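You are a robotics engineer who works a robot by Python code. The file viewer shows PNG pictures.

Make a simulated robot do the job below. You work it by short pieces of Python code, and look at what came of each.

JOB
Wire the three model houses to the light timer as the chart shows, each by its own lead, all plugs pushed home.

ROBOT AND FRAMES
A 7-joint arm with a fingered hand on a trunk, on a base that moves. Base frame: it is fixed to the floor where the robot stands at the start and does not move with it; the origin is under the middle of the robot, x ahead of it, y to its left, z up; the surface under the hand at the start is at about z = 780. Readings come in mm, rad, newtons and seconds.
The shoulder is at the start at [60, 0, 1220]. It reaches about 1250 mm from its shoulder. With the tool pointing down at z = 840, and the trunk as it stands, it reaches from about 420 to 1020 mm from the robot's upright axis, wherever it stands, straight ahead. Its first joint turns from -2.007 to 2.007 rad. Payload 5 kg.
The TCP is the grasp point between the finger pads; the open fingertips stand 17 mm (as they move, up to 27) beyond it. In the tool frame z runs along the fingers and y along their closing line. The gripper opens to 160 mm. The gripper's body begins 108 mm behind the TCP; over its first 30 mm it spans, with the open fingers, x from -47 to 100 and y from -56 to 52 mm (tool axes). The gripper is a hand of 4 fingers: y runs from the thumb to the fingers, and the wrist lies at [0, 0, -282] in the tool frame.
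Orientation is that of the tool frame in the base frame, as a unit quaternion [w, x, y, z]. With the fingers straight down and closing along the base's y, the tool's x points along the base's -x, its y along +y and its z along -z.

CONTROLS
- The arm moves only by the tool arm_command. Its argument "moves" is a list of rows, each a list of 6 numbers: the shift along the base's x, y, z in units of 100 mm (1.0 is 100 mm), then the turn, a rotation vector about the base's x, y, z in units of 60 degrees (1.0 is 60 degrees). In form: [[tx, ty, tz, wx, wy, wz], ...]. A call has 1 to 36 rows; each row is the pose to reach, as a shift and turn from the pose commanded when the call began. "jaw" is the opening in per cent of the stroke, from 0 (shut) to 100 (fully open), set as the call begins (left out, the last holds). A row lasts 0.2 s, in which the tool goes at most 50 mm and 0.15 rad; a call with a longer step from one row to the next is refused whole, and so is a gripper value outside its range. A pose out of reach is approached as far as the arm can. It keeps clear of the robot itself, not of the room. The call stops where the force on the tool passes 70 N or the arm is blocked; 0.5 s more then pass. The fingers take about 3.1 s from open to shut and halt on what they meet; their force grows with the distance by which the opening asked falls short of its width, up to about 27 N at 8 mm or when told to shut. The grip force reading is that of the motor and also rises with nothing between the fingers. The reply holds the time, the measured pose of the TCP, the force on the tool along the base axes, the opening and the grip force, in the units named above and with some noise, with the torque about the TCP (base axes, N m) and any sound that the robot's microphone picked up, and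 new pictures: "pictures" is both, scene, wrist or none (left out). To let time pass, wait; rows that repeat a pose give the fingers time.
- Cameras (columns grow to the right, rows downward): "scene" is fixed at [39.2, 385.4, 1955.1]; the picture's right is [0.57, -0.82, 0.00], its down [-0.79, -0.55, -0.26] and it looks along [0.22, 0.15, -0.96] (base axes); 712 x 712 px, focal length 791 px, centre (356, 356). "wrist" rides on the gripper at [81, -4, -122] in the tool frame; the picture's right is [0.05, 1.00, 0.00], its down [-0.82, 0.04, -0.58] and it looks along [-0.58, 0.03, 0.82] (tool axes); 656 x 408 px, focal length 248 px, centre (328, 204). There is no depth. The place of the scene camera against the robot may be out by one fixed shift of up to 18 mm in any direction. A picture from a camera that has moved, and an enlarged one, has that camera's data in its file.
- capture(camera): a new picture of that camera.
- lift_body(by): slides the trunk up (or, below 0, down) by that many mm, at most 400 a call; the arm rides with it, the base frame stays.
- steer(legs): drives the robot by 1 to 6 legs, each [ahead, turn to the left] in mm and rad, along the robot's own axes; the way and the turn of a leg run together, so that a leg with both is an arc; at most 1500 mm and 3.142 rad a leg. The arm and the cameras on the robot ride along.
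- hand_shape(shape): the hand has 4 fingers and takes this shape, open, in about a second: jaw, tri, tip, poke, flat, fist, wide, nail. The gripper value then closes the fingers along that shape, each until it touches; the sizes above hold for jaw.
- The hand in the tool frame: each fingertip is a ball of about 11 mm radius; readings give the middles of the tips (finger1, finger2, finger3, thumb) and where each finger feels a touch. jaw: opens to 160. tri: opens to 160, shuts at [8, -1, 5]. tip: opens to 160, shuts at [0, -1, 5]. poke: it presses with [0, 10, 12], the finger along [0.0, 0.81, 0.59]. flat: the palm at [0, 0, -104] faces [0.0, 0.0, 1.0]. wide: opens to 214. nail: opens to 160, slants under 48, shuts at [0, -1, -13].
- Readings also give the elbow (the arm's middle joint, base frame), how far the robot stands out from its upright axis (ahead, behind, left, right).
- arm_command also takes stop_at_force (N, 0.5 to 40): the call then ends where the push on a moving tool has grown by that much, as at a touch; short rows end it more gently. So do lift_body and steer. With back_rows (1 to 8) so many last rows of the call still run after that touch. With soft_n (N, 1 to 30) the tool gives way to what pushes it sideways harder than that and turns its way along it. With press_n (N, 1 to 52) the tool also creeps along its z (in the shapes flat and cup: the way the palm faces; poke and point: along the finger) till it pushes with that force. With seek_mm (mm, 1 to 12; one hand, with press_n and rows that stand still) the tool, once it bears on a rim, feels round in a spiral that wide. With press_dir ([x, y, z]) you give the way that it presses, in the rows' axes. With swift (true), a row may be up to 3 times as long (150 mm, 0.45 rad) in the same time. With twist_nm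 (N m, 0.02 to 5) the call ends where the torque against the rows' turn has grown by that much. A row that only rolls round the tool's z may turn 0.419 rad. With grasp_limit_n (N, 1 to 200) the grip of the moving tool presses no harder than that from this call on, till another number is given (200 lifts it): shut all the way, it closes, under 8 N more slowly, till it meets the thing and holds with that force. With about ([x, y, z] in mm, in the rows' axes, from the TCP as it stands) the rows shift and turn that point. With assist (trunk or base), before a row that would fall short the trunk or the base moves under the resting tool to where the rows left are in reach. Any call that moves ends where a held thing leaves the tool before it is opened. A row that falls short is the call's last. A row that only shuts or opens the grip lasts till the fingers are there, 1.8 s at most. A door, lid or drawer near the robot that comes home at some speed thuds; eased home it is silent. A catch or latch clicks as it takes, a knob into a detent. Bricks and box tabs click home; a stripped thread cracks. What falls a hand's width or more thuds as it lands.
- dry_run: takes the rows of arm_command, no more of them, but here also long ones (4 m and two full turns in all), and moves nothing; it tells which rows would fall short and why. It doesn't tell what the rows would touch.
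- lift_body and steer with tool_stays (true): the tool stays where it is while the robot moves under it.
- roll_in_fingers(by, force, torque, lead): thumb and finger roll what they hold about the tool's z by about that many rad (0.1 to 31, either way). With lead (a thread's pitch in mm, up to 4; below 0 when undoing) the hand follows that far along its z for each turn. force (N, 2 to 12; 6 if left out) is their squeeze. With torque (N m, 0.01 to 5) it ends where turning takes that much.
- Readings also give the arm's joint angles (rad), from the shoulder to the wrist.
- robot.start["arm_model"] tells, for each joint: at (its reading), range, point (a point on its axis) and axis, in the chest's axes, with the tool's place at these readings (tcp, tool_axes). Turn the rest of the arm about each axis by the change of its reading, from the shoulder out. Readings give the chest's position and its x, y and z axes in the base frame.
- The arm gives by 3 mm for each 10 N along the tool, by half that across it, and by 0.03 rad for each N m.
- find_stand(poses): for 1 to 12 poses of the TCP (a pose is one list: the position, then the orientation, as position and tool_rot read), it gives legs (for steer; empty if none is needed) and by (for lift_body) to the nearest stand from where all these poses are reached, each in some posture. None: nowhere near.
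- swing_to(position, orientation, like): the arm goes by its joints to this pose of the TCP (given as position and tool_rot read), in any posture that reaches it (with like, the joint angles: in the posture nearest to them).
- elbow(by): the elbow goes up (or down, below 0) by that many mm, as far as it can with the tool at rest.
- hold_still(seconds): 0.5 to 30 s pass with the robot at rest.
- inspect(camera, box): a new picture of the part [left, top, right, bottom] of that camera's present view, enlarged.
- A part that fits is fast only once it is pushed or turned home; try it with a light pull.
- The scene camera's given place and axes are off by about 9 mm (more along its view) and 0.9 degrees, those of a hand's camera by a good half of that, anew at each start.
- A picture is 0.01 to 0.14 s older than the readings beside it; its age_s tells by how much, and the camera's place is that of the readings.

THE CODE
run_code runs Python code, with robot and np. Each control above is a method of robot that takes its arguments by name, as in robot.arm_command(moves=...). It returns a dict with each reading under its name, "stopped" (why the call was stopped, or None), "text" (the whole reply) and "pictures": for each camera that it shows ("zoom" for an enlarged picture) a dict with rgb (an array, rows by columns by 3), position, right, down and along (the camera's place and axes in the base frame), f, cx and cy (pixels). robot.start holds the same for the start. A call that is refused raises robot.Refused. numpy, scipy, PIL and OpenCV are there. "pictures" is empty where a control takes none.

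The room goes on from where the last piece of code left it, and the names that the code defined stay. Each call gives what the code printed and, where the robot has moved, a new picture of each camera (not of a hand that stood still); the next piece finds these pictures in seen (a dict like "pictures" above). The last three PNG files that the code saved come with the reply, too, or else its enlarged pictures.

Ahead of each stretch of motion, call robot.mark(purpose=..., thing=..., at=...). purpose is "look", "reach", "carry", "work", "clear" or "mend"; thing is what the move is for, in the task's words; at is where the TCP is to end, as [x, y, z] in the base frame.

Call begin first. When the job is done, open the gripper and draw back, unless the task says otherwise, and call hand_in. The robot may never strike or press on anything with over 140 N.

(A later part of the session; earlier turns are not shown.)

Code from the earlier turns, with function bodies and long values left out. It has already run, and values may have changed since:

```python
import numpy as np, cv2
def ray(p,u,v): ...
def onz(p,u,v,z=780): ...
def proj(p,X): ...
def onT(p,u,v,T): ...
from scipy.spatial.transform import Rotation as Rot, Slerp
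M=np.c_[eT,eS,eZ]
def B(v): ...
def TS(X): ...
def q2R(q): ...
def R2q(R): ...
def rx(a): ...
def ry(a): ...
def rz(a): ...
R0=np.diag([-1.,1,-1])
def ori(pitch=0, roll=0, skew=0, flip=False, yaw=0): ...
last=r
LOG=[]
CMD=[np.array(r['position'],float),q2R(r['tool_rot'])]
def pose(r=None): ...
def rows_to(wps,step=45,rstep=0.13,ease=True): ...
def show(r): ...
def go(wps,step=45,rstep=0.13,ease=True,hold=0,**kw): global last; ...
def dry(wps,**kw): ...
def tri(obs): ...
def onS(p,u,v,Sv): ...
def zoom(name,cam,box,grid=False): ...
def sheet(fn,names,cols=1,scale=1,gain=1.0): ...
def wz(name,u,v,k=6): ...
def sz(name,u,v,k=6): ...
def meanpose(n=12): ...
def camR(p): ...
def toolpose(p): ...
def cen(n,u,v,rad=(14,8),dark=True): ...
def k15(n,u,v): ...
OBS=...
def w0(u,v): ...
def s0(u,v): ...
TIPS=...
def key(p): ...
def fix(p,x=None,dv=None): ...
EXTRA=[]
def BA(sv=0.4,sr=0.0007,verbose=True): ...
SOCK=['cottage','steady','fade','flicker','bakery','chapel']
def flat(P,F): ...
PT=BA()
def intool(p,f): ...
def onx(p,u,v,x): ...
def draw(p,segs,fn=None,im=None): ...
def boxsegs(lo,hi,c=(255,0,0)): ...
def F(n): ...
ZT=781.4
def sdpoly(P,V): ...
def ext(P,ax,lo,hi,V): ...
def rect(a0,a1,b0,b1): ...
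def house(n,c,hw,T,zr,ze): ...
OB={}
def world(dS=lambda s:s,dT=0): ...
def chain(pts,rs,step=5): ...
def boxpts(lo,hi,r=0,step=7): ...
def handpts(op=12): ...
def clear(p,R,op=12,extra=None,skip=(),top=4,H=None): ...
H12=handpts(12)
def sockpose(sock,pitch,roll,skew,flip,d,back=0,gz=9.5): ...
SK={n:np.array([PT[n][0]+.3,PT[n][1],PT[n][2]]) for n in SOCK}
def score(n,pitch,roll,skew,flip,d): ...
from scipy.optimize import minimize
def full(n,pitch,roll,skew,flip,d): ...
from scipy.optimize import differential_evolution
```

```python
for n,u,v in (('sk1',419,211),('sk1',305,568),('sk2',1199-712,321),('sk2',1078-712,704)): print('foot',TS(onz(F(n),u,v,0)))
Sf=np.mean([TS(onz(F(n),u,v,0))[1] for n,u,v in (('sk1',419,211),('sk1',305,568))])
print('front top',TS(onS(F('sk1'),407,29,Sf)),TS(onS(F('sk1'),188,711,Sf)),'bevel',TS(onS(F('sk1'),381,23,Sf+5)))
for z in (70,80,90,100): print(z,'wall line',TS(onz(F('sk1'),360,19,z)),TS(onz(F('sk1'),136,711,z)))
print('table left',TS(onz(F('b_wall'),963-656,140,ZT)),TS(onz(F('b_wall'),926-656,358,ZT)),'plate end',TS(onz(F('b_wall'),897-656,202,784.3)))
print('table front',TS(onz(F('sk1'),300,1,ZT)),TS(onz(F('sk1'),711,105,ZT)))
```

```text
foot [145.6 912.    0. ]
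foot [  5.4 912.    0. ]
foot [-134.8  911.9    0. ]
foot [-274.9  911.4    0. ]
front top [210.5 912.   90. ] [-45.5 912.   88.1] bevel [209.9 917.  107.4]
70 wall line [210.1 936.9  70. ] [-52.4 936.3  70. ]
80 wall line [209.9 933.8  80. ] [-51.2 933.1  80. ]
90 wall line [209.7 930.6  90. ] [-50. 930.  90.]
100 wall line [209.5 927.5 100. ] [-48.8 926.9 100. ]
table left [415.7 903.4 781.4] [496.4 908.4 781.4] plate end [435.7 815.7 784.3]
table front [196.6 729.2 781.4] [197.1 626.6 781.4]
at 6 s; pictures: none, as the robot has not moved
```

```python
def pathcheck(wps,op=12,extra=None,skip=(),start=None,n=6):
    H=handpts(op); cur=start or (TS(CMD[0]),M.T@CMD[1]); worst=[]
    for i,(p,R) in enumerate(wps):
        p=np.array(p,float); rv=Rot.from_matrix(R@cur[1].T).as_rotvec()
        k=max(2,int(np.linalg.norm(p-cur[0])/n+np.linalg.norm(rv)*200/n)); w=[]
        for f in np.linspace(0,1,k+1)[1:]:
            w.append(clear(cur[0]*(1-f)+p*f,Rot.from_rotvec(rv*f).as_matrix()@cur[1],extra=extra,skip=skip,top=1,H=H)[0]+(round(f,2),))
        worst.append(min(w)); cur=(p,R)
    return worst
def grasp(front,back,d,pitch,roll,skew,flip,up=0):
    front=np.array(front,float);back=np.array(back,float); u=front-back; u[2]=0; u/=np.linalg.norm(u)
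    R=ori(pitch,roll,skew,flip,np.degrees(np.arctan2(u[1],u[0]))); G=front-d*u
    p=G-R@np.array([0,-1.8,9.5])
    low=min((R@np.array([0,-22,4.2]))[2]-12,(R@np.array([0,18.3,6]))[2]-11)
    p[2]=ZT-low+up
    return p,R
pg,Rg=grasp(PT['r2f'],PT['r2b'],21.5,5,-4,-7,True); print(pg,clear(pg,Rg,18,top=6))
wp=[]
for f in np.linspace(0,1,9)[1:]:
    g=min(1,f*1.5)
    R=rx(60*(1-g)-4*g)@ry(-(-5+10*f))@rz((-180+4.7)*f)@R0
    p=np.array([486,335,896])*(1-f)+(pg+[0,0,40])*f+np.sin(np.pi*f)*np.array([-5,-45,55])
    wp.append((p,R))
wp[-1]=(pg+[0,0,40],Rg)
print(pathcheck(wp,32)); print(len(rows_to(wp)[0])); print(dry(wp))
```

```text
[388.8 303.  798.9] [(-9.8, 'f1', 'rack'), (0.5, 'th', 'table'), (1.6, 'f2', 'table'), (2.6, 'f2', 'hub'), (5.7, 'f3', 'hub'), (25.1, 'f3', 'table')]
[(35, '-', '-', np.float64(0.05)), (35, '-', '-', np.float64(0.05)), (35, '-', '-', np.float64(0.06)), (35, '-', '-', np.float64(0.06)), (35, '-', '-', np.float64(0.06)), (35, '-', '-', np.float64(0.06)), (34.6, 'palm', 'placard', np.float64(0.47)), (23.8, 'f2', 'hub', np.float64(1.0))]
28
every row is in reach
fingertips at the last pose, as now bent (base frame): [[335.0, 321.0, 863.0], [268.0, 397.0, 834.0], [281.0, 295.0, 858.0], [244.0, 447.0, 833.0]]
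at 6 s; pictures: scene, wrist
```

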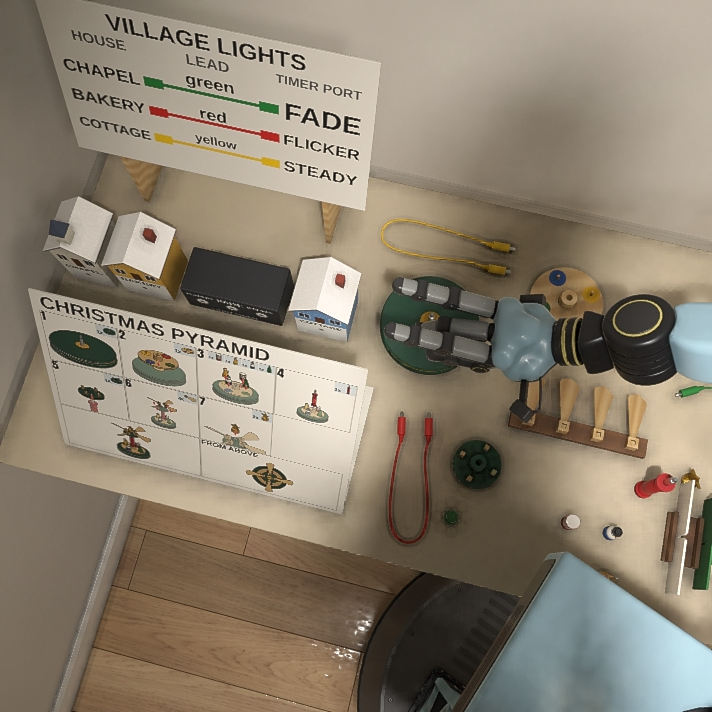

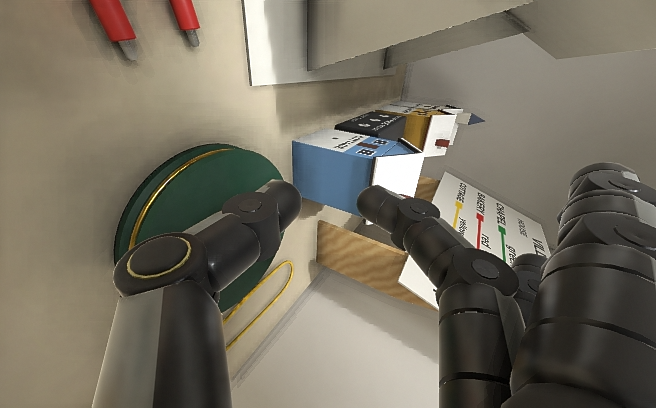

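```python
def moreobs():
    OB['rack']=(2,ZT,796,rect(423,458,-20,197)); OB['bsock']=(2,ZT,811,rect(433,451,-5,178)); OB['blades']=(2,ZT,822,rect(451,530,-15,186))
moreobs()
pg,Rg=grasp(PT['r2f'],PT['r2b'],21.5,5,-4.5,-8,True); print(pg,clear(pg,Rg,19,top=6))
wp[-1]=(pg+[0,0,32],Rg)
robot.mark(purpose='reach',thing='first plug of the red lead',at=B(pg).round().tolist())
r=go(wp,jaw=12,hold=1,pictures='both'); H1=r
```

```text
[388.8 303.1 799. ] [(0.5, 'th', 'table'), (1.9, 'f2', 'table'), (2.1, 'f2', 'hub'), (5.1, 'f1', 'bsock'), (5.7, 'f3', 'hub'), (15.1, 'f1', 'blades')]
t 12.1 TS [387.6 304.2 830.5] F [-0.1 -0.1  1. ] tq [-0.02, -0.03, 0.01] open 18.4 ff 0.1 stop None
    {'fingertips': [[30.2, 125.1, -14.7], [0.1, 20.0, 5.6], [-30.6, 125.0, -15.1], [-0.4, -22.1, 3.9]], 'joint angles': [-1.543, 0.775, -0.372, 2.304, 1.028, 0.166, 1.395], 'elbow': [88.3, 376.2, 1549.3], "joints allow a turn about the tool's z of": [1.396, -6.283]}
at 12 s; pictures: scene, wrist
```

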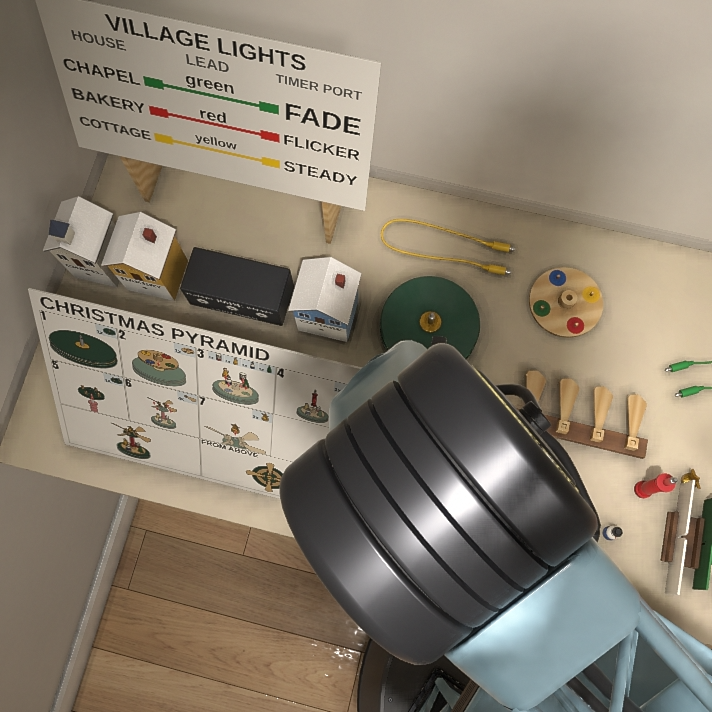

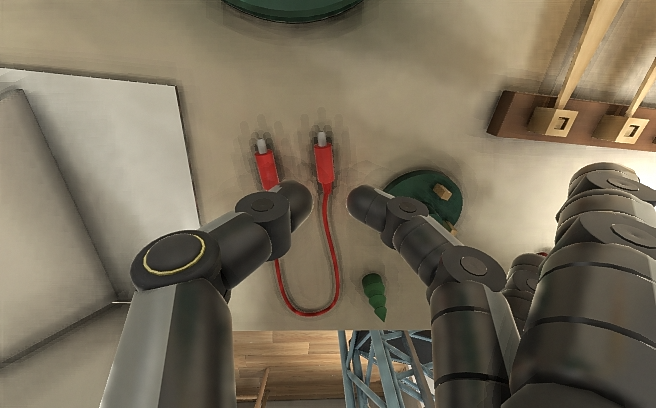

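```python
wz('c_red',293,160); wz('c_plate',176,88); wz('c_rib',50,88); wz('c_blade',560,122); wz('c_tips',330,205); wz('c_tree',350,295)
sheet('s1.png',['c_red','c_tips'],scale=1.5,gain=1.2); sheet('s2.png',['c_plate','c_rib','c_blade','c_tree'],cols=2,gain=1.2)
for n,v in (('r1f','c_red'),('r2f','c_red'),('r1t','c_red'),('r2t','c_red'),('r2b','c_red'),('plate','c_plate'),('blade','c_blade')): print(n,proj(F(v),B(PT[n]))*(1.5 if v=='c_red' else 1))
print(TS(F('c_red')['tp']),pose()[0],TS(CMD[0]))
```

```text
r1f [261.3 216.3]
r2f [795.5 152.2]
r1t [233.7  93.7]
r2t [782.9  29.2]
r2b [826.1 473.1]
plate [342.2 179.9]
blade [389.7 203.7]
[386.4 305.9 830. ] [387.6 304.2 830.5] [388.8 303.1 831. ]
at 12 s; pictures: s1.png, s2.png
```

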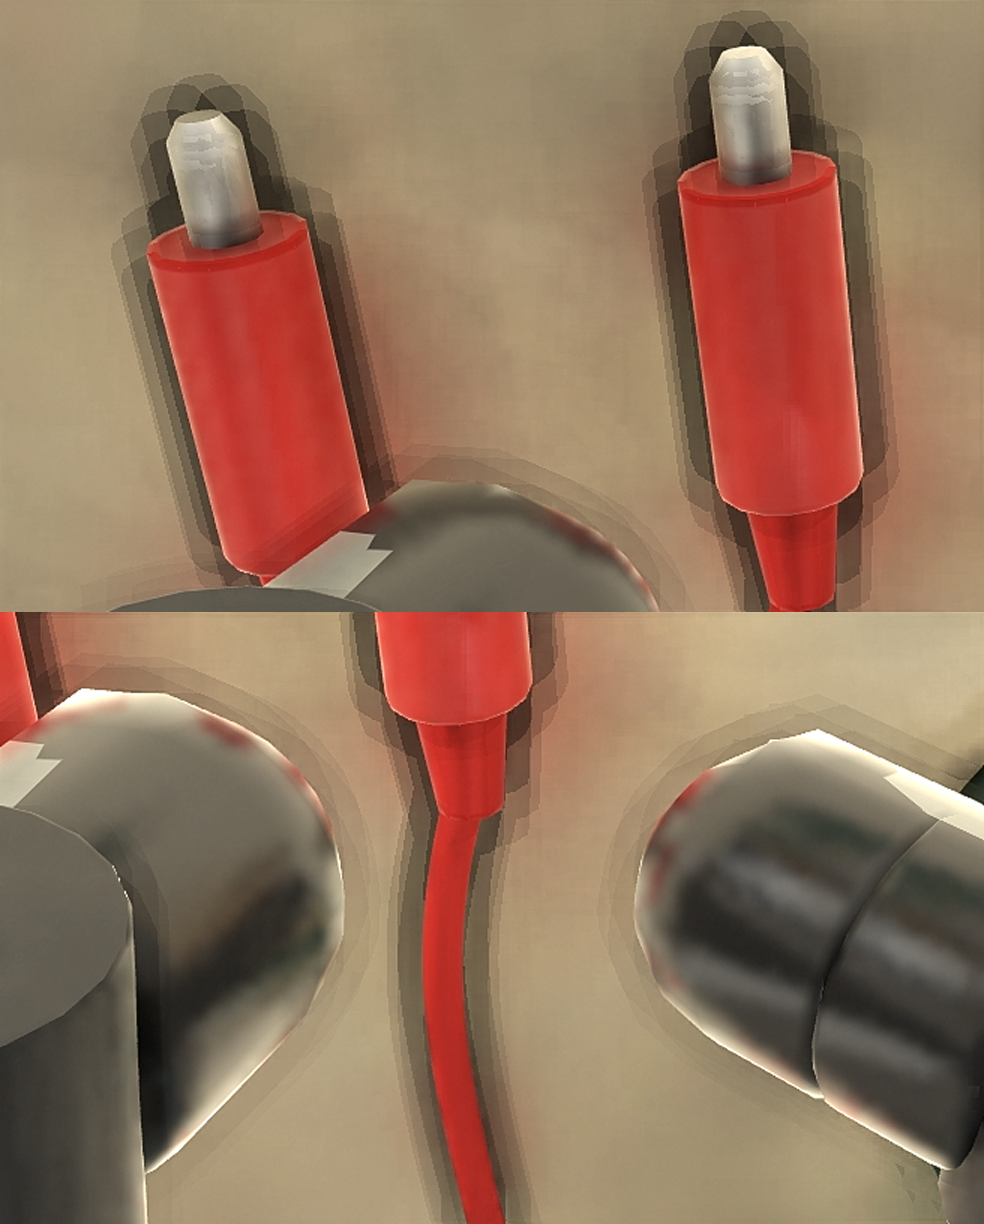

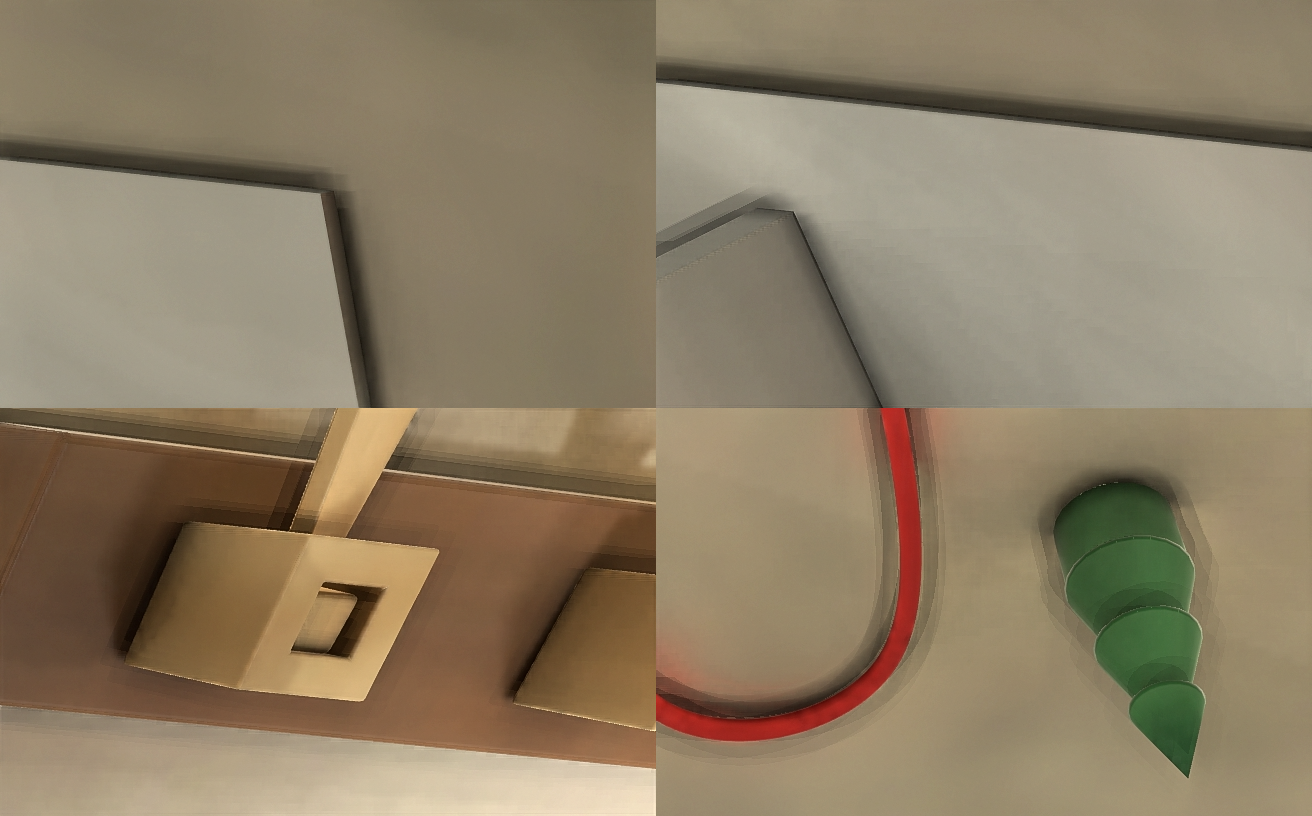

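```python
OBS['r1f'].append(k15('c_red',226,236)); OBS['r2f'].append(k15('c_red',756,173)); OBS['r1t'].append(k15('c_red',197,117)); OBS['r2t'].append(k15('c_red',744,51)); OBS['r2b'].append(k15('c_red',792,487))
OBS['plate'].append(('c_plate',321,193)); OBS['blade'].append(('c_blade',337,213)); OBS['rib1'].append(('c_rib',138,211))
OBS['chapel']=OBS['chapel'][:2]; OBS.pop('spireR',None)
def flat2(P,F_):
    return [(P['rib1'][2]-P['plate'][2])/0.2,(P['rib2'][2]-P['plate'][2])/0.2]
EXTRA[:]=[flat,flat2]
TIPS[4:]=[('b_th',343,198,None,[0,-29.2,4.2],14),('b_f2',329,222,None,[0,25.2,6.3],10)]
PT=BA(sv=0.25,sr=0.0005)
```

```text
cottage [495.1 495.3 816. ] [('z3', [-0.0, -0.6]), ('b_cot', [-0.5, -0.5])]
steady [495.4 587.4 815.9] [('z2', [0.1, -0.4]), ('b_tim', [-0.2, -0.4])]
fade [495.3 633.5 815.8] [('z2', [0.1, -0.3]), ('b_tim', [-0.1, -0.3])]
flicker [495.2 679.6 815.8] [('z2', [0.1, -0.2]), ('b_tim', [-0.0, -0.3])]
bakery [494.7 770.9 815.8] [('z1', [0.0, -0.0]), ('b_tim', [0.3, -0.1]), ('a_spire', [-0.2, 0.1])]
chapel [494.7 861.2 815.6] [('z1', [0.1, 0.1]), ('b_tim', [1.2, 0.2])]
cotBR [496.  456.8 780.3] [('z3', [-0.6, 0.1]), ('b_cot', [-0.4, 0.1]), ('w1b', [-0.7, 0.1])]
cotBL [495.8 534.  779.9] [('z3', [0.3, -0.1]), ('b_cot', [0.4, -0.1])]
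bandR [495.7 456.9 846.2] [('z3', [-0.2, 0.5]), ('b_cot', [0.0, 0.4])]
bandL [495.4 533.4 845.9] [('z3', [0.1, -0.1]), ('b_cot', [-0.0, -0.1])]
plate [436.  400.2 782.9] [('s_corner', [0.9, -0.8]), ('a_red', [-0.7, 0.8]), ('b_plate', [-0.5, 0.6]), ('c_plate', [-0.8, 1.3])]
topR [ 396.1  399.7 1043.8] [('s_corner', [-0.0, 0.1]), ('a_top', [0.0, 0.1])]
topL [ 395.2  820.6 1043.8] [('s_cornerL', [-0.1, 0.2]), ('a_top', [0.0, -0.0]), ('b_top', [0.1, 0.5])]
spire [509.2 861.2 977.8] [('z1', [-0.2, 0.4]), ('a_spire', [-0.5, 0.5]), ('b_far', [0.5, 0.4])]
discpin [548.7 341.  841.6] [('s_pin', [-1.0, 1.1]), ('a_pin', [0.0, 0.3]), ('sb_fing', [0.8, -0.7])]
hub [360.7 227.8 805.2] [('s_hub', [0.2, 0.4]), ('a_hub', [0.1, 0.2])]
blade [441.4 170.2 807.4] [('s_hub', [-1.5, -1.6]), ('a_blade', [-0.4, -0.5]), ('c_blade', [0.2, 0.0])]
r1f [401.4 349.5 786.1] [('z5', [-0.1, 3.2]), ('a_red', [0.2, 0.5]), ('b_red', [0.5, 0.8]), ('c_red', [0.4, -0.3])]
r2f [409.6 310.3 785.9] [('z5', [-0.1, 2.5]), ('a_red', [0.1, -0.3]), ('b_red', [0.8, 0.3]), ('c_red', [1.0, -0.8])]
r1b [375.7 344.  786.2] [('z5', [-0.3, -0.5]), ('a_red', [-0.7, -0.6])]
r2b [384.1 305.1 786.2] [('z5', [-0.3, -0.7]), ('a_red', [-1.1, 0.1]), ('c_red', [-0.3, 0.6])]
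r1t [410.2 351.4 785.6] [('z5', [0.7, 2.9]), ('a_red', [1.0, 0.2]), ('b_red', [1.3, -0.1]), ('c_red', [0.7, -1.4])]
r2t [418.5 312.2 785.8] [('z5', [0.1, 0.1]), ('a_red', [1.2, 0.8]), ('b_red', [-0.0, -0.9]), ('c_red', [0.4, -0.8])]
rib1 [425.8 482.9 782.9] [('b_plate', [-1.9, 1.4]), ('w1a', [-1.5, 0.9]), ('c_rib', [-0.6, 1.1])]
rib2 [425.1 735.7 782.9] [('b_rib', [0.1, -0.2]), ('w1a', [-0.4, 0.9])]
rib2top [365.1 738.9 986.7] [('a_top', [0.0, -0.3]), ('b_top', [-0.0, 0.3])]
bakridge [491.3 770.4 925.1] [('z1', [-0.1, 0.2]), ('b_far', [0.6, 0.7]), ('a_spire', [-0.8, -0.4])]
chapridge [491.1 860.7 930. ] [('z1', [-0.1, 0.3]), ('b_far', [0.2, 0.6]), ('a_spire', [-0.2, -0.0])]
cotridge [491.4 494.8 920.6] [('z3', [0.5, -0.9]), ('b_far', [-0.0, -0.7])]
bakeave [491.9 730.3 884.6] [('b_far', [0.2, -0.1]), ('a_spire', [-0.2, 0.2])]
spireB [520.3 850.  948.1] [('z1', [-0.3, 0.7]), ('b_far', [0.2, 1.0]), ('a_spire', [-0.1, 0.2])]
pred [603.4 126.  785.8] [('W0', [0.0, 0.0]), ('S', [-0.0, 0.0])]
pblue [673.1 166.1 785.1] [('W0', [0.0, 0.0]), ('S', [-0.0, 0.0])]
pyel [658.3 111.5 785.5] [('W0', [-0.0, -0.1]), ('S', [0.0, -0.1])]
phole [638.4 146.1 802.9] [('W0', [-0.1, -0.1]), ('S', [0.0, -0.1])]
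g1t [566.4 -16.2 784.4] [('W0', [0.0, 0.0]), ('S', [0.0, 0.1])]
g1f [570.7 -23.7 786.1] [('W0', [-0.2, 0.0]), ('S', [-0.2, 0.0])]
g1b [583.7 -46.2 786.1] [('W0', [-0.2, -0.1]), ('S', [-0.2, -0.2])]
g2b [548.4 -66.  786. ] [('W0', [-0.3, -0.3]), ('S', [-0.1, -0.5])]
y1t [703.9 238.4 786. ] [('W0', [-0.1, -0.2]), ('y', [0.0, -0.5])]
y2t [664.4 237.4 786. ] [('W0', [0.1, 0.2]), ('y', [0.0, 0.5])]
tip s_pin [ 3.8 -2.7]
tip s_pin [ 2.9 -3.2]
tip sb_fing [-2.3  3.4]
tip sb_fing [-3.4 -1.3]
tip b_th [-12.  21.]
tip b_f2 [-8.3  6.4]
cost 34.83373550846003 117
x [ -1.9   0.3 -19.7  11.1   4.1   5.3   2.2  -2.1   8.9  -2.8   0.4   3.2] 
sd [1.6 2.6 2.3 2.3 1.6 1.  0.3 0.5 0.5 0.8 1.1 1. ]
[((np.float64(309.5), np.float64(355.9), np.float64(958.6)), [-0.25, 0.35, 0.17, 0.96, 0.48, 0.11]), ((np.float64(310.7), np.float64(463.0), np.float64(958.6)), [0.15, -0.11, 0.19, 0.12, -0.01, 0.21]), ((np.float64(361.8), np.float64(267.5), np.float64(1011.5)), [0.15, -0.06, -0.36, -0.53, -0.38, -0.29]), ((np.float64(554.9), np.float64(36.5), np.float64(1233.8)), [-0.06, -0.13, -0.04, -0.19, 0.07, 0.09])]
cottage sd [0.4 0.9 1. ]
steady sd [0.4 1.2 1. ]
fade sd [0.5 1.3 1. ]
flicker sd [0.5 1.5 1. ]
bakery sd [0.6 1.9 1. ]
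chapel sd [0.7 2.2 1. ]
at 12 s; pictures: none, as the robot has not moved
```

```python
ZT=780.0
world(dS=lambda s:s+2.4+(s-492.6)*0.0095,dT=-0.2); moreobs()
print('wall',TS(onz(F('sk1'),360,19,100)),TS(onz(F('sk1'),419,211,0)),TS(onz(F('z4'),433,527,ZT)))
SK={n:np.array([PT[n][0]+.3,PT[n][1],816.0]) for n in SOCK}
f=F('c_tips'); ft=intool(f,f)
a_=onx(ft,343/1.5,298/1.5,0); b_=onx(ft,636/1.5,295/1.5,0); print(a_,b_,(a_+b_)/2)
def now():
    p=robot.capture(camera='wrist')['pictures']['wrist']; p['cam']='wrist'; f=fix(p); return TS(f['tp']),M.T@f['tR']
def sync():
    # take the camera-derived pose as the pose that the present command stands for
    p,R=now(); print('true-cmd',p-TS(CMD[0]),np.degrees(Rot.from_matrix(R@(M.T@CMD[1]).T).as_rotvec()).round(2).tolist()); CMD[:]=[B(p),M@R]; return p,R
print(sync())
pg,Rg=grasp(PT['r2f'],PT['r2b'],21.5,5,-4.5,-8,True); print(pg,clear(pg,Rg,19,top=6))
```

```text
wall [206.6 937.4 100. ] [142.3 922.3   0. ] [625.7 914.9 780. ]
[  0.  -10.3   3.9] [0.  8.8 5.5] [ 0.  -0.8  4.7]
true-cmd [-2.2  2.6 -0.8] [-0.18, 0.11, -0.08]
(array([386.5, 305.7, 830.2]), array([[ 1. ,  0.1,  0.1],
       [ 0.1, -1. , -0.1],
       [ 0.1,  0.1, -1. ]]))
[387.7 304.8 797.6] [(0.5, 'th', 'table'), (1.9, 'f2', 'table'), (2.1, 'f2', 'hub'), (3.5, 'f3', 'hub'), (4.9, 'f1', 'bsock'), (15.8, 'f1', 'blades')]
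at 12 s; pictures: none, as the robot has not moved
```

```python
GY=-0.8
def grasp(front,back,d,pitch,roll,skew,flip,up=0,zt=None):
    front=np.array(front,float);back=np.array(back,float); u=front-back; u[2]=0; u/=np.linalg.norm(u)
    R=ori(pitch,roll,skew,flip,np.degrees(np.arctan2(u[1],u[0]))); G=front-d*u
    p=G-R@np.array([0,GY,4.9])
    low=min((R@np.array([0,-21,4.2]))[2]-12,(R@np.array([0,19,6]))[2]-11)
    dz=(ZT if zt is None else zt)-low+up-p[2]; p[2]+=dz
    # slide along the plug so the closing line stays over G
    return p,R
pg,Rg=grasp(PT['r2f'],PT['r2b'],21.5,5,-4.5,-8,True); print(pg)
r=go([(pg+[0,0,-0.5],Rg)],step=10,hold=2,stop_at_force=6); print(now()[0])
wz('d_tips',330,185,5); sheet('s1.png',['d_tips'],scale=1.5,gain=1.3)
```

```text
[388.1 305.5 797.5]
t 14.1 TS [389.6 304.  800.3] F [-0.3  0.4  2.2] tq [0.07, 0.02, -0.02] open 18.5 ff 0.1 stop stopped in row 6: the force on the tool changed by as much as was asked; the commanded pose now lies on the row's line, as far along as the tool got
    {'fingertips': [[30.2, 125.1, -14.7], [0.1, 20.0, 5.6], [-30.6, 125.0, -15.1], [-0.4, -22.1, 3.9]], 'touch': [None, None, None, [-8.1, -25.7, 18.7]], 'joint angles': [-1.414, 0.813, -0.234, 2.286, 1.061, 0.072, 1.33], 'elbow': [131.8, 381.0, 1532.8], "joints allow a turn about the tool's z of": [1.92, -6.283], 'stopped in row 6': "the force on the tool changed by as much as was asked; the commanded pose now lies on the row's line, as far along as the tool got"}
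[389.5 305.2 802. ]
at 14 s; pictures: scene, wrist, s1.png
```

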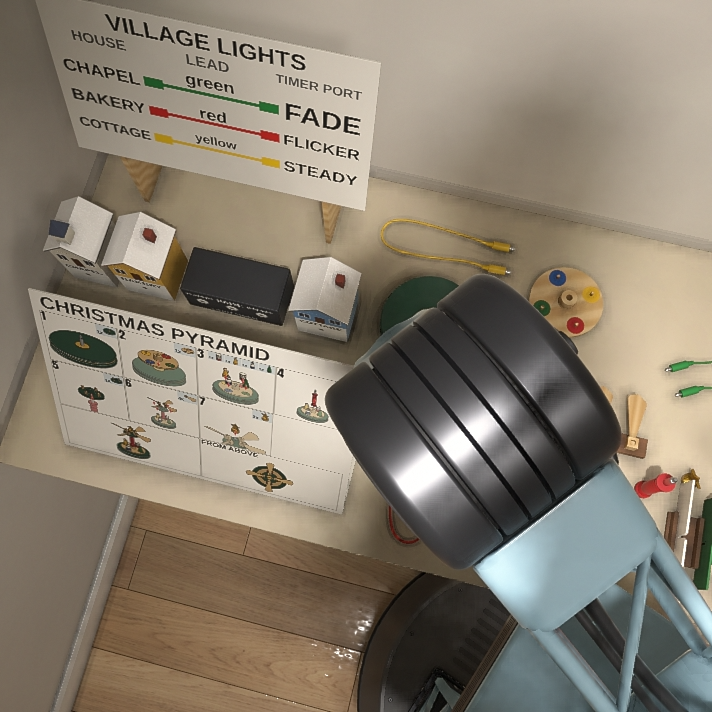

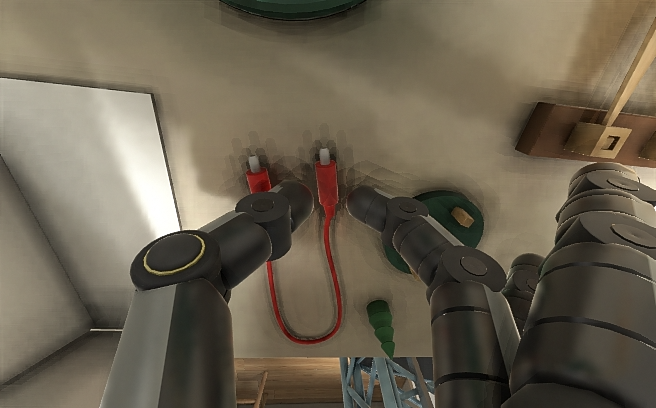

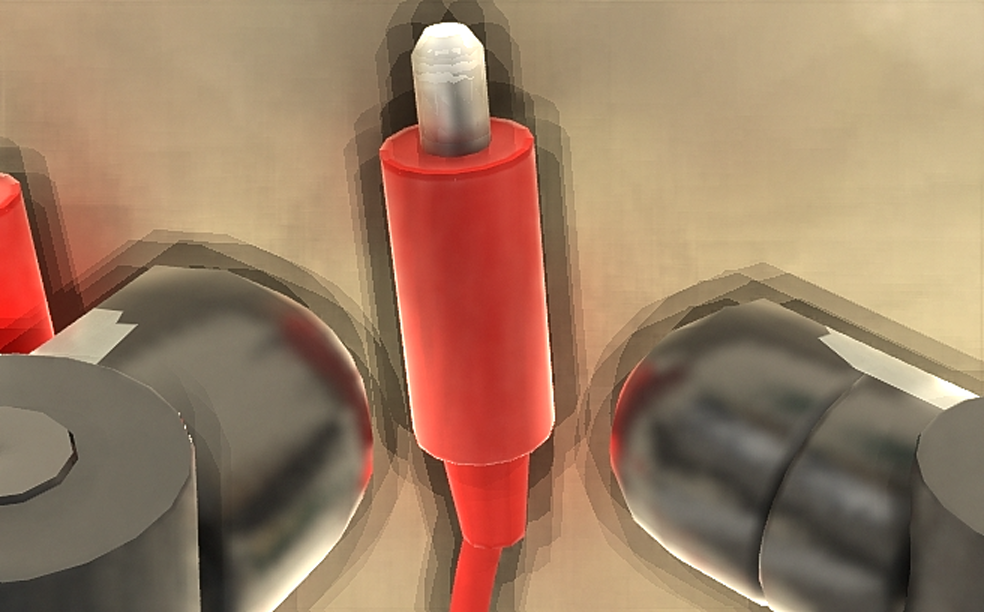

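```python
f=F('d_tips')
fr=TS(onz(f,456/1.5,146/1.5,786)); bk=TS(onz(f,487/1.5,437/1.5,786)); print(fr,bk,PT['r2f'],PT['r2b'])
NAILS=np.array([[8,-25.7,18.7],[-8,-25.7,18.7],[8,19.6,19.5],[-8,19.6,19.5]])
def grasp(front,back,d,pitch,roll,skew,flip,up=0,zt=None):
    front=np.array(front,float);back=np.array(back,float); u=front-back; u[2]=0; u/=np.linalg.norm(u)
    R=ori(pitch,roll,skew,flip,np.degrees(np.arctan2(u[1],u[0]))); G=front-d*u
    p=G-R@np.array([0,GY,4.9])
    p[2]=(ZT if zt is None else zt)+0.6-(NAILS@R.T)[:,2].min()+up
    return p,R
p,R=sync()
pg,Rg=grasp(PT['r2f'],PT['r2b'],21.5,4,-1.8,-7,True); print(pg,clear(pg,Rg,19,top=6))
r=go([(pg+[0,0,-0.6],Rg)],step=3,rstep=0.03,hold=2); print(now()[0])
```

```text
[410.1 310.1 786. ] [384.4 304.5 786. ] [409.6 310.3 785.9] [384.1 305.1 786.2]
true-cmd [-0.   1.2  1.7] [-0.04, -0.14, 0.06]
[388.2 305.3 800.4] [(1.1, 'f1', 'bsock'), (3.1, 'f3', 'hub'), (3.5, 'f2', 'hub'), (3.9, 'f2', 'table'), (4.2, 'th', 'table'), (12.6, 'f1', 'blades')]
t 15.4 TS [387.  302.8 800.1] F [-0.4 -0.   2.6] tq [0.08, 0.05, -0.01] open 18.4 ff 0.1 stop None
    {'mean force': [0.08, 0.29, 1.85], 'fingertips': [[30.2, 125.1, -14.7], [0.1, 20.0, 5.6], [-30.6, 125.0, -15.1], [-0.4, -22.1, 3.9]], 'touch': [None, None, None, [-8.1, -25.2, 18.5]], 'joint angles': [-1.285, 0.799, -0.117, 2.299, 1.052, 0.019, 1.281], 'elbow': [175.1, 371.4, 1535.5], "joints allow a turn about the tool's z of": [3.491, -6.283]}
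[387.3 303.6 800.7]
at 15 s; pictures: scene, wrist
```

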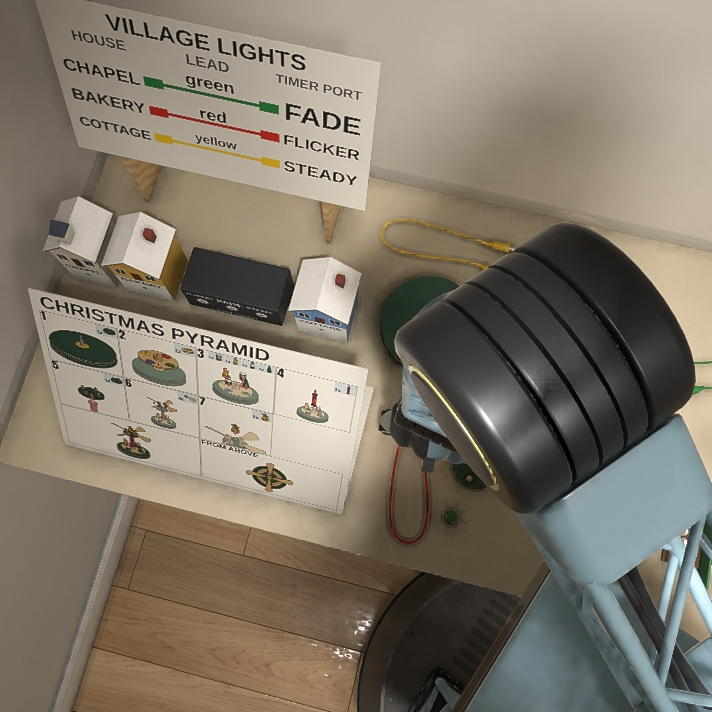

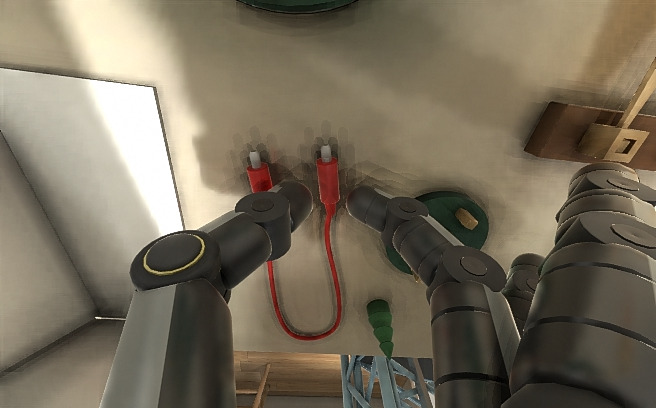

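```python
wz('d_tips',330,185,5)
def stay(n=1,**kw):
    global last
    r=robot.arm_command(moves=[[0,0,0,0,0,0]]*n,**kw); last=r; LOG.append(r); show(r); return r
r=stay(1,jaw=0,grasp_limit_n=14); print(r['text'])
wz('e_tips',330,185,5); sheet('s1.png',['d_tips','e_tips'],scale=1.5,gain=1.3); print(now()[0])
```

```text
t 16.7 TS [387.  302.7 800.3] F [0.4 0.9 4.5] tq [0.06, 0.02, 0.01] open 0.0 ff 4.7 stop None
    {'mean force': [-0.48, 0.73, 3.45], 'fingertips': [[30.6, 121.1, -11.2], [-0.1, 10.8, 6.9], [-30.2, 121.0, -11.2], [-0.2, -12.4, 4.9]], 'touch': [None, [-1.2, 5.8, 10.3], None, [-1.5, -6.6, 11.9]], 'joint angles': [-1.286, 0.798, -0.117, 2.299, 1.052, 0.021, 1.281], 'elbow': [172.9, 374.6, 1537.7], "joints allow a turn about the tool's z of": [3.491, -6.283]}
time: 16.7
position: [254.6, 420.2, 800.3]
tool_rot: [0.004, 0.975, 0.218, 0.038]
wrist_force: [0.1, 1.0, 4.5]
mean force: [-0.48, 0.73, 3.45]
torque: [0.05, 0.04, 0.01]
opening: 0.0
finger_force: 4.7
shape: tip
fingertips: [[30.6, 121.1, -11.2], [-0.1, 10.8, 6.9], [-30.2, 121.0, -11.2], [-0.2, -12.4, 4.9]]
touch: [-, [-1.2, 5.8, 10.3], -, [-1.5, -6.6, 11.9]]
joint angles: [-1.286, 0.798, -0.117, 2.299, 1.052, 0.021, 1.281]
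elbow: [172.9, 374.6, 1537.7]
joints allow a turn about the tool's z of: [3.491, -6.283]
trunk travel left (down, up): [-575.0, 415.0]
robot x, y, heading: [-1.4, 1.1, 0.004]
stands out: [349.0, 310.0, 491.0, 350.0]
chest position: [0.5, 0.8, 1220.6]
chest axes: [[1.0, 0.0, 0.0001], [0.0, 1.0, -0.0002], [-0.0001, 0.0002, 1.0]]
[387.1 303.6 800.9]
at 17 s; pictures: scene, wrist, s1.png
```

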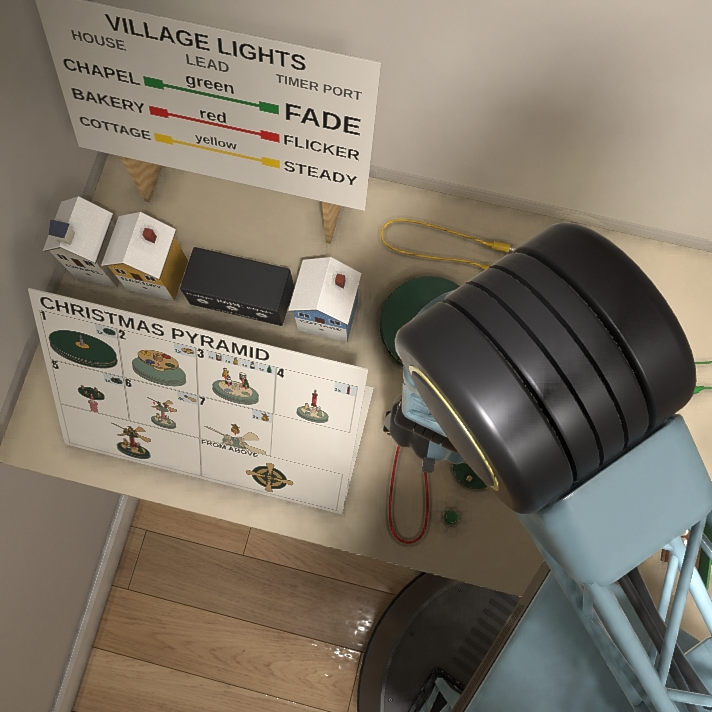

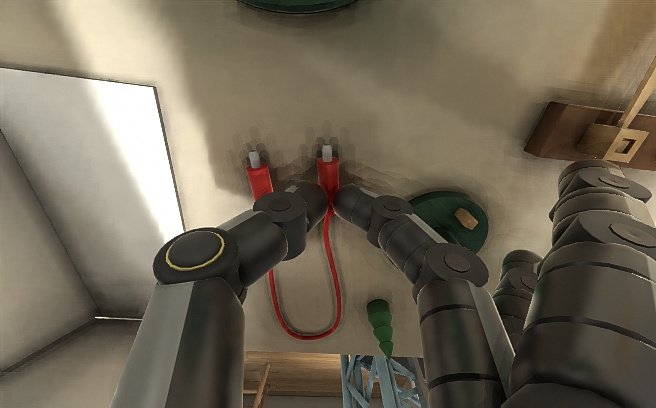

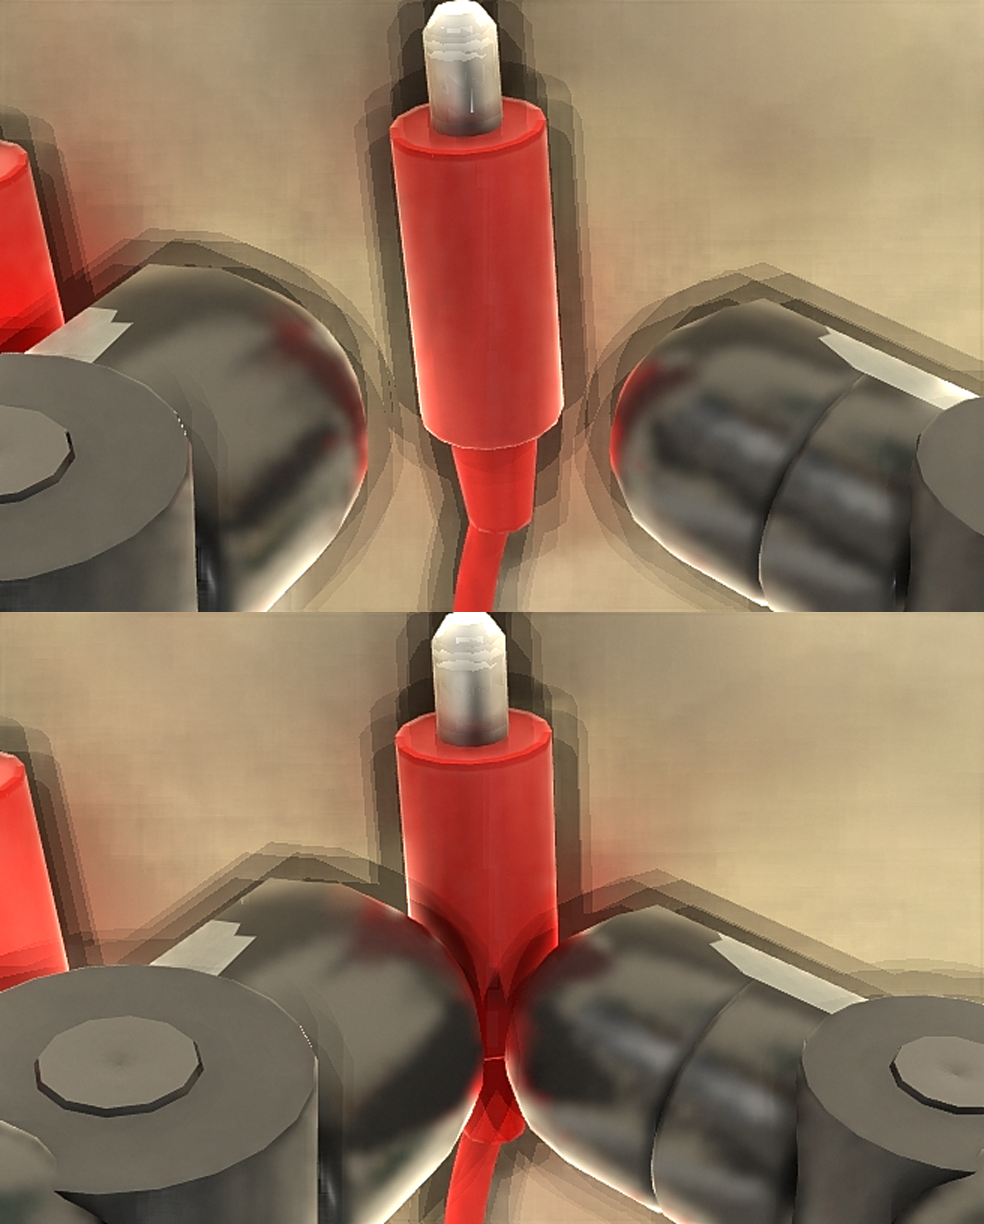

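```python
p,R=now(); CMD[:]=[B(p-[0,0,1]),M@R]
robot.mark(purpose='carry',thing='first plug of the red lead',at=B(p+[0,0,20]).round().tolist())
r=go([(p+[0,0,20],R)],step=7,hold=2); print(now()[0])
wz('e_tips2',330,185,5); sheet('s1.png',['e_tips2'],scale=1.5,gain=1.3)
```

```text
t 18.6 TS [387.8 304.1 820.1] F [ 0.5 -0.1 -0.2] tq [0.0, 0.0, -0.04] open 0.0 ff 14.1 stop None
    {'mean force': [-0.09, 0.03, 0.24], 'fingertips': [[29.9, 99.7, 2.2], [0.6, 6.2, 4.2], [-29.1, 100.1, 2.3], [0.2, -8.0, 3.3]], 'joint angles': [-1.37, 0.761, -0.211, 2.311, 1.045, 0.089, 1.304], 'elbow': [143.8, 365.1, 1552.7], "joints allow a turn about the tool's z of": [1.92, -6.283]}
[387.6 305.2 821.4]
at 19 s; pictures: scene, wrist, s1.png
```

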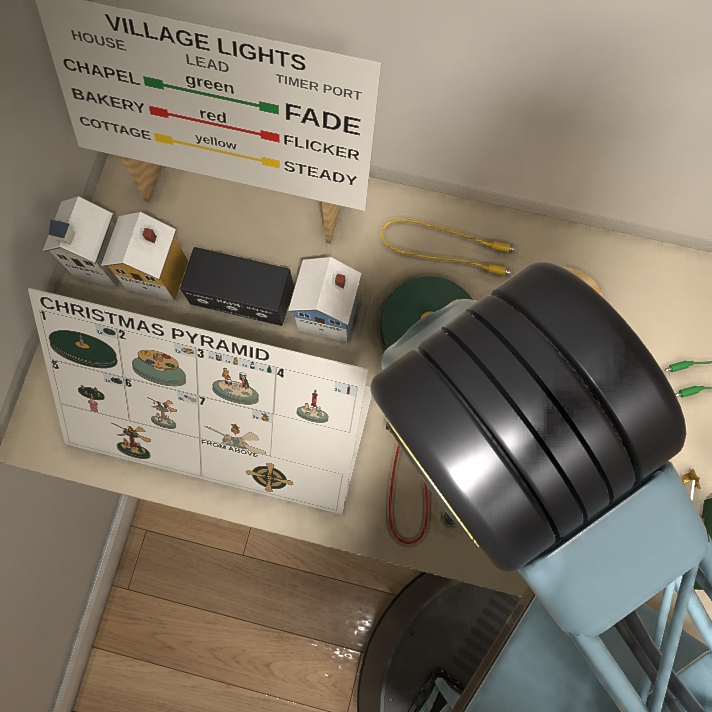

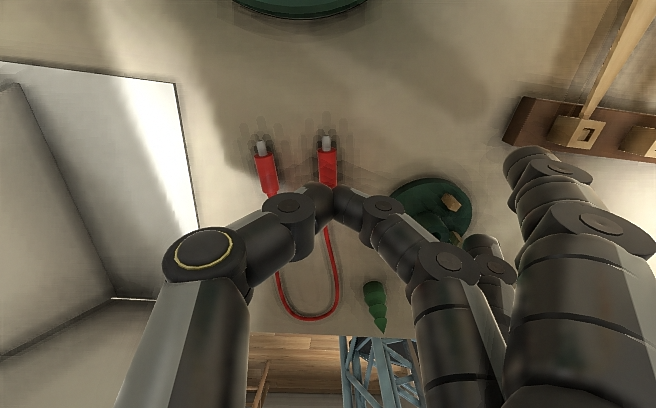

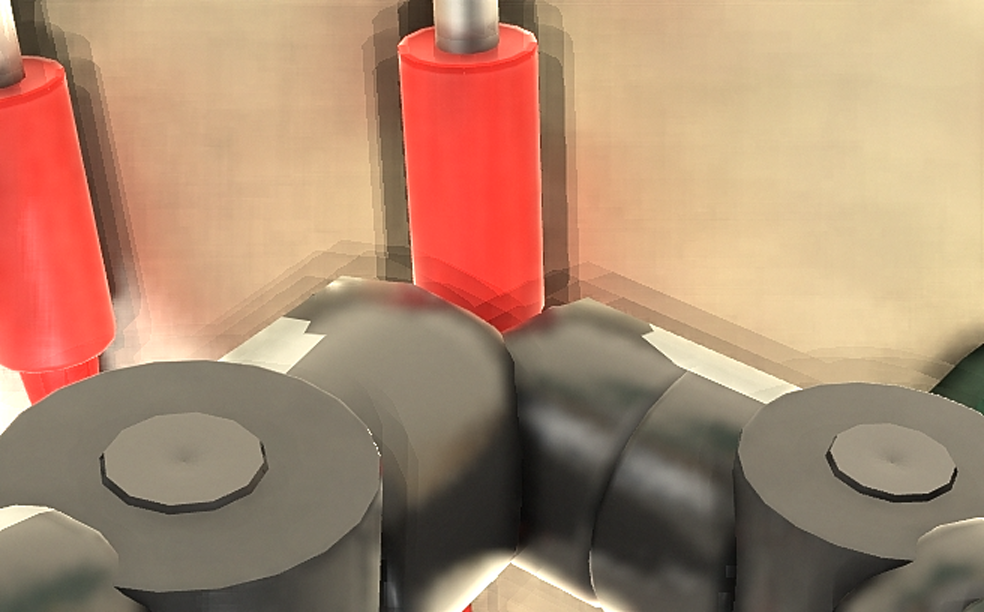

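```python
f=F('e_tips2'); print(TS(onz(f,467/1.5,44/1.5,786)))
p,R=sync()
Rn=ori(0,-1,0,True,0)
robot.mark(purpose='mend',thing='first plug of the red lead',at=B([376,303,845]).round().tolist())
w=[([376,303,846],Rn)]; print(pathcheck(w,20),clear(*w[0],160))
r=go(w,step=20,jaw=10)
r=robot.hand_shape(shape='nail'); last=r; show(r)
```

```text
[409.6 309.6 786. ]
true-cmd [0.5 1.5 0.5] [-0.1, -0.04, -0.09]
[(17.7, 'f2', 'hub', np.float64(0.12))] [(23.6, 'f2', 'hub'), (37.9, 'th', 'placard')]
t 19.5 TS [376.3 300.8 843.6] F [-0.2 -0.2  0.8] tq [0.02, -0.02, 0.0] open 14.9 ff 0.1 stop None
    {'fingertips': [[30.0, 120.9, -10.6], [0.2, 17.8, 6.5], [-29.6, 122.5, -13.4], [-0.4, -20.3, 4.0]], 'joint angles': [-1.482, 0.731, -0.358, 2.314, 1.011, 0.264, 1.421], 'elbow': [108.9, 362.0, 1565.6], "joints allow a turn about the tool's z of": [1.745, -6.283]}
t 20.4 TS [376.4 301.  843.4] F [-0.5 -0.2  0.1] tq [0.04, -0.01, 0.02] open 158.9 ff 0.0 stop None
    {'fingertips': [[29.9, 122.9, -14.0], [0.0, 88.6, 6.9], [-29.2, 123.6, -12.7], [-0.2, -90.9, 5.5]], 'joint angles': [-1.485, 0.733, -0.361, 2.313, 1.007, 0.267, 1.422], 'elbow': [107.2, 358.9, 1566.0]}
at 20 s; pictures: scene, wrist
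```

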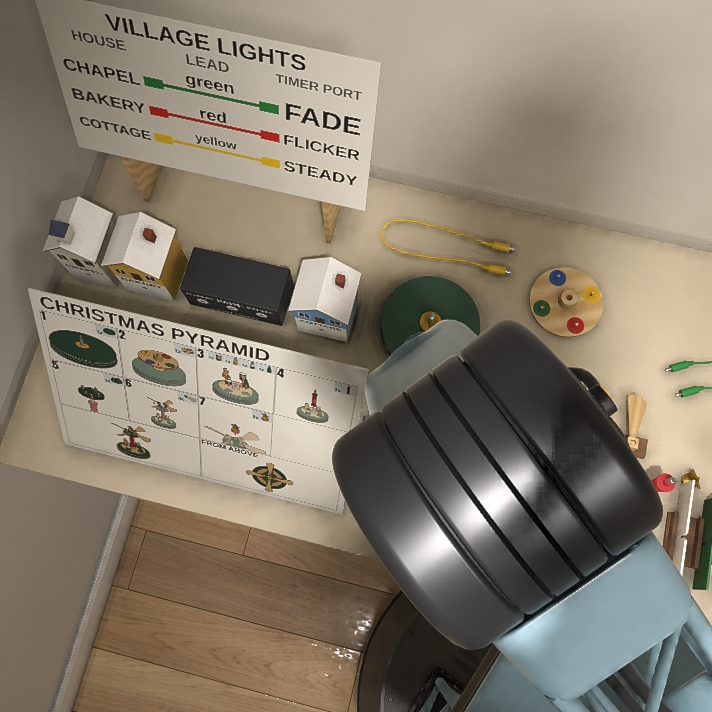

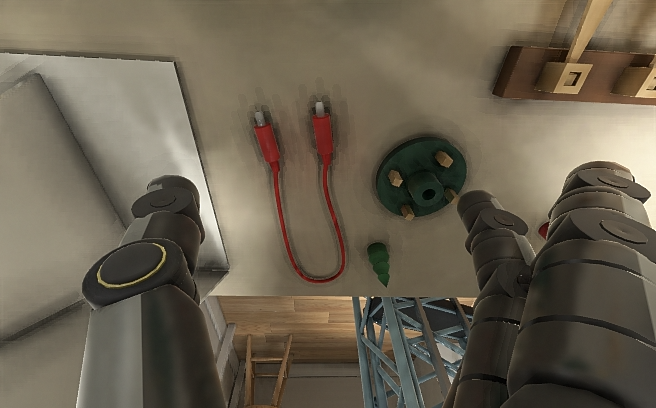

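```python
wz('g_red',320,135); wz('g_hub',420,178)
def gorows(poses,**kw):
    global last
    p0,Rr=CMD; rows=[[float(v) for v in np.r_[(B(p)-p0)/100,Rot.from_matrix(M@R@Rr.T).as_rotvec()/np.radians(60)]] for p,R in poses]
    r=robot.arm_command(moves=rows,**kw); last=r; LOG.append(r)
    if r['stopped'] or 'press_n' in kw or 'soft_n' in kw: CMD[:]=[np.array(r['position'],float),q2R(r['tool_rot'])]
    else: CMD[:]=[B(poses[-1][0]),M@poses[-1][1]]
    show(r); return r
p,R=sync()
u=PT['r2f']-PT['r2b']; u[2]=0; u/=np.linalg.norm(u); G=np.array([409.6,309.6,786])-35*u; print(G)
tg=G-Rn@np.array([0,GY,0]); tg[2]=808
ps=[(p+(np.r_[tg[:2],835]-p)*f,Rn) for f in np.linspace(0,1,13)[1:]]+[(np.r_[tg[:2],z],Rn) for z in (829,819,811,808,808)]
robot.mark(purpose='reach',thing='first plug of the red lead',at=B(np.r_[tg[:2],786]).round().tolist())
r=gorows(ps,jaw=12.5)
wz('h_tips',330,195,4); sheet('s1.png',['h_tips','g_hub'],scale=1.5,gain=1.4); print(now()[0])
```

```text
true-cmd [-2.  -1.3 -1.4] [-0.31, -0.03, 0.11]
[375.3 302.5 786. ]
t 24.0 TS [376.7 302.  807.1] F [-0.6  0.1  0.2] tq [0.0, 0.0, 0.0] open 20.5 ff 0.0 stop None
    {'fingertips': [[29.9, 122.9, -14.0], [-0.5, 20.2, -12.0], [-29.2, 123.6, -12.7], [0.6, -23.1, -13.4]], 'joint angles': [-1.358, 0.794, -0.222, 2.292, 1.084, 0.171, 1.326], 'elbow': [149.2, 376.4, 1536.8], "joints allow a turn about the tool's z of": [1.92, -6.283]}
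[376.1 301.2 807.8]
at 24 s; pictures: scene, wrist, s1.png
```

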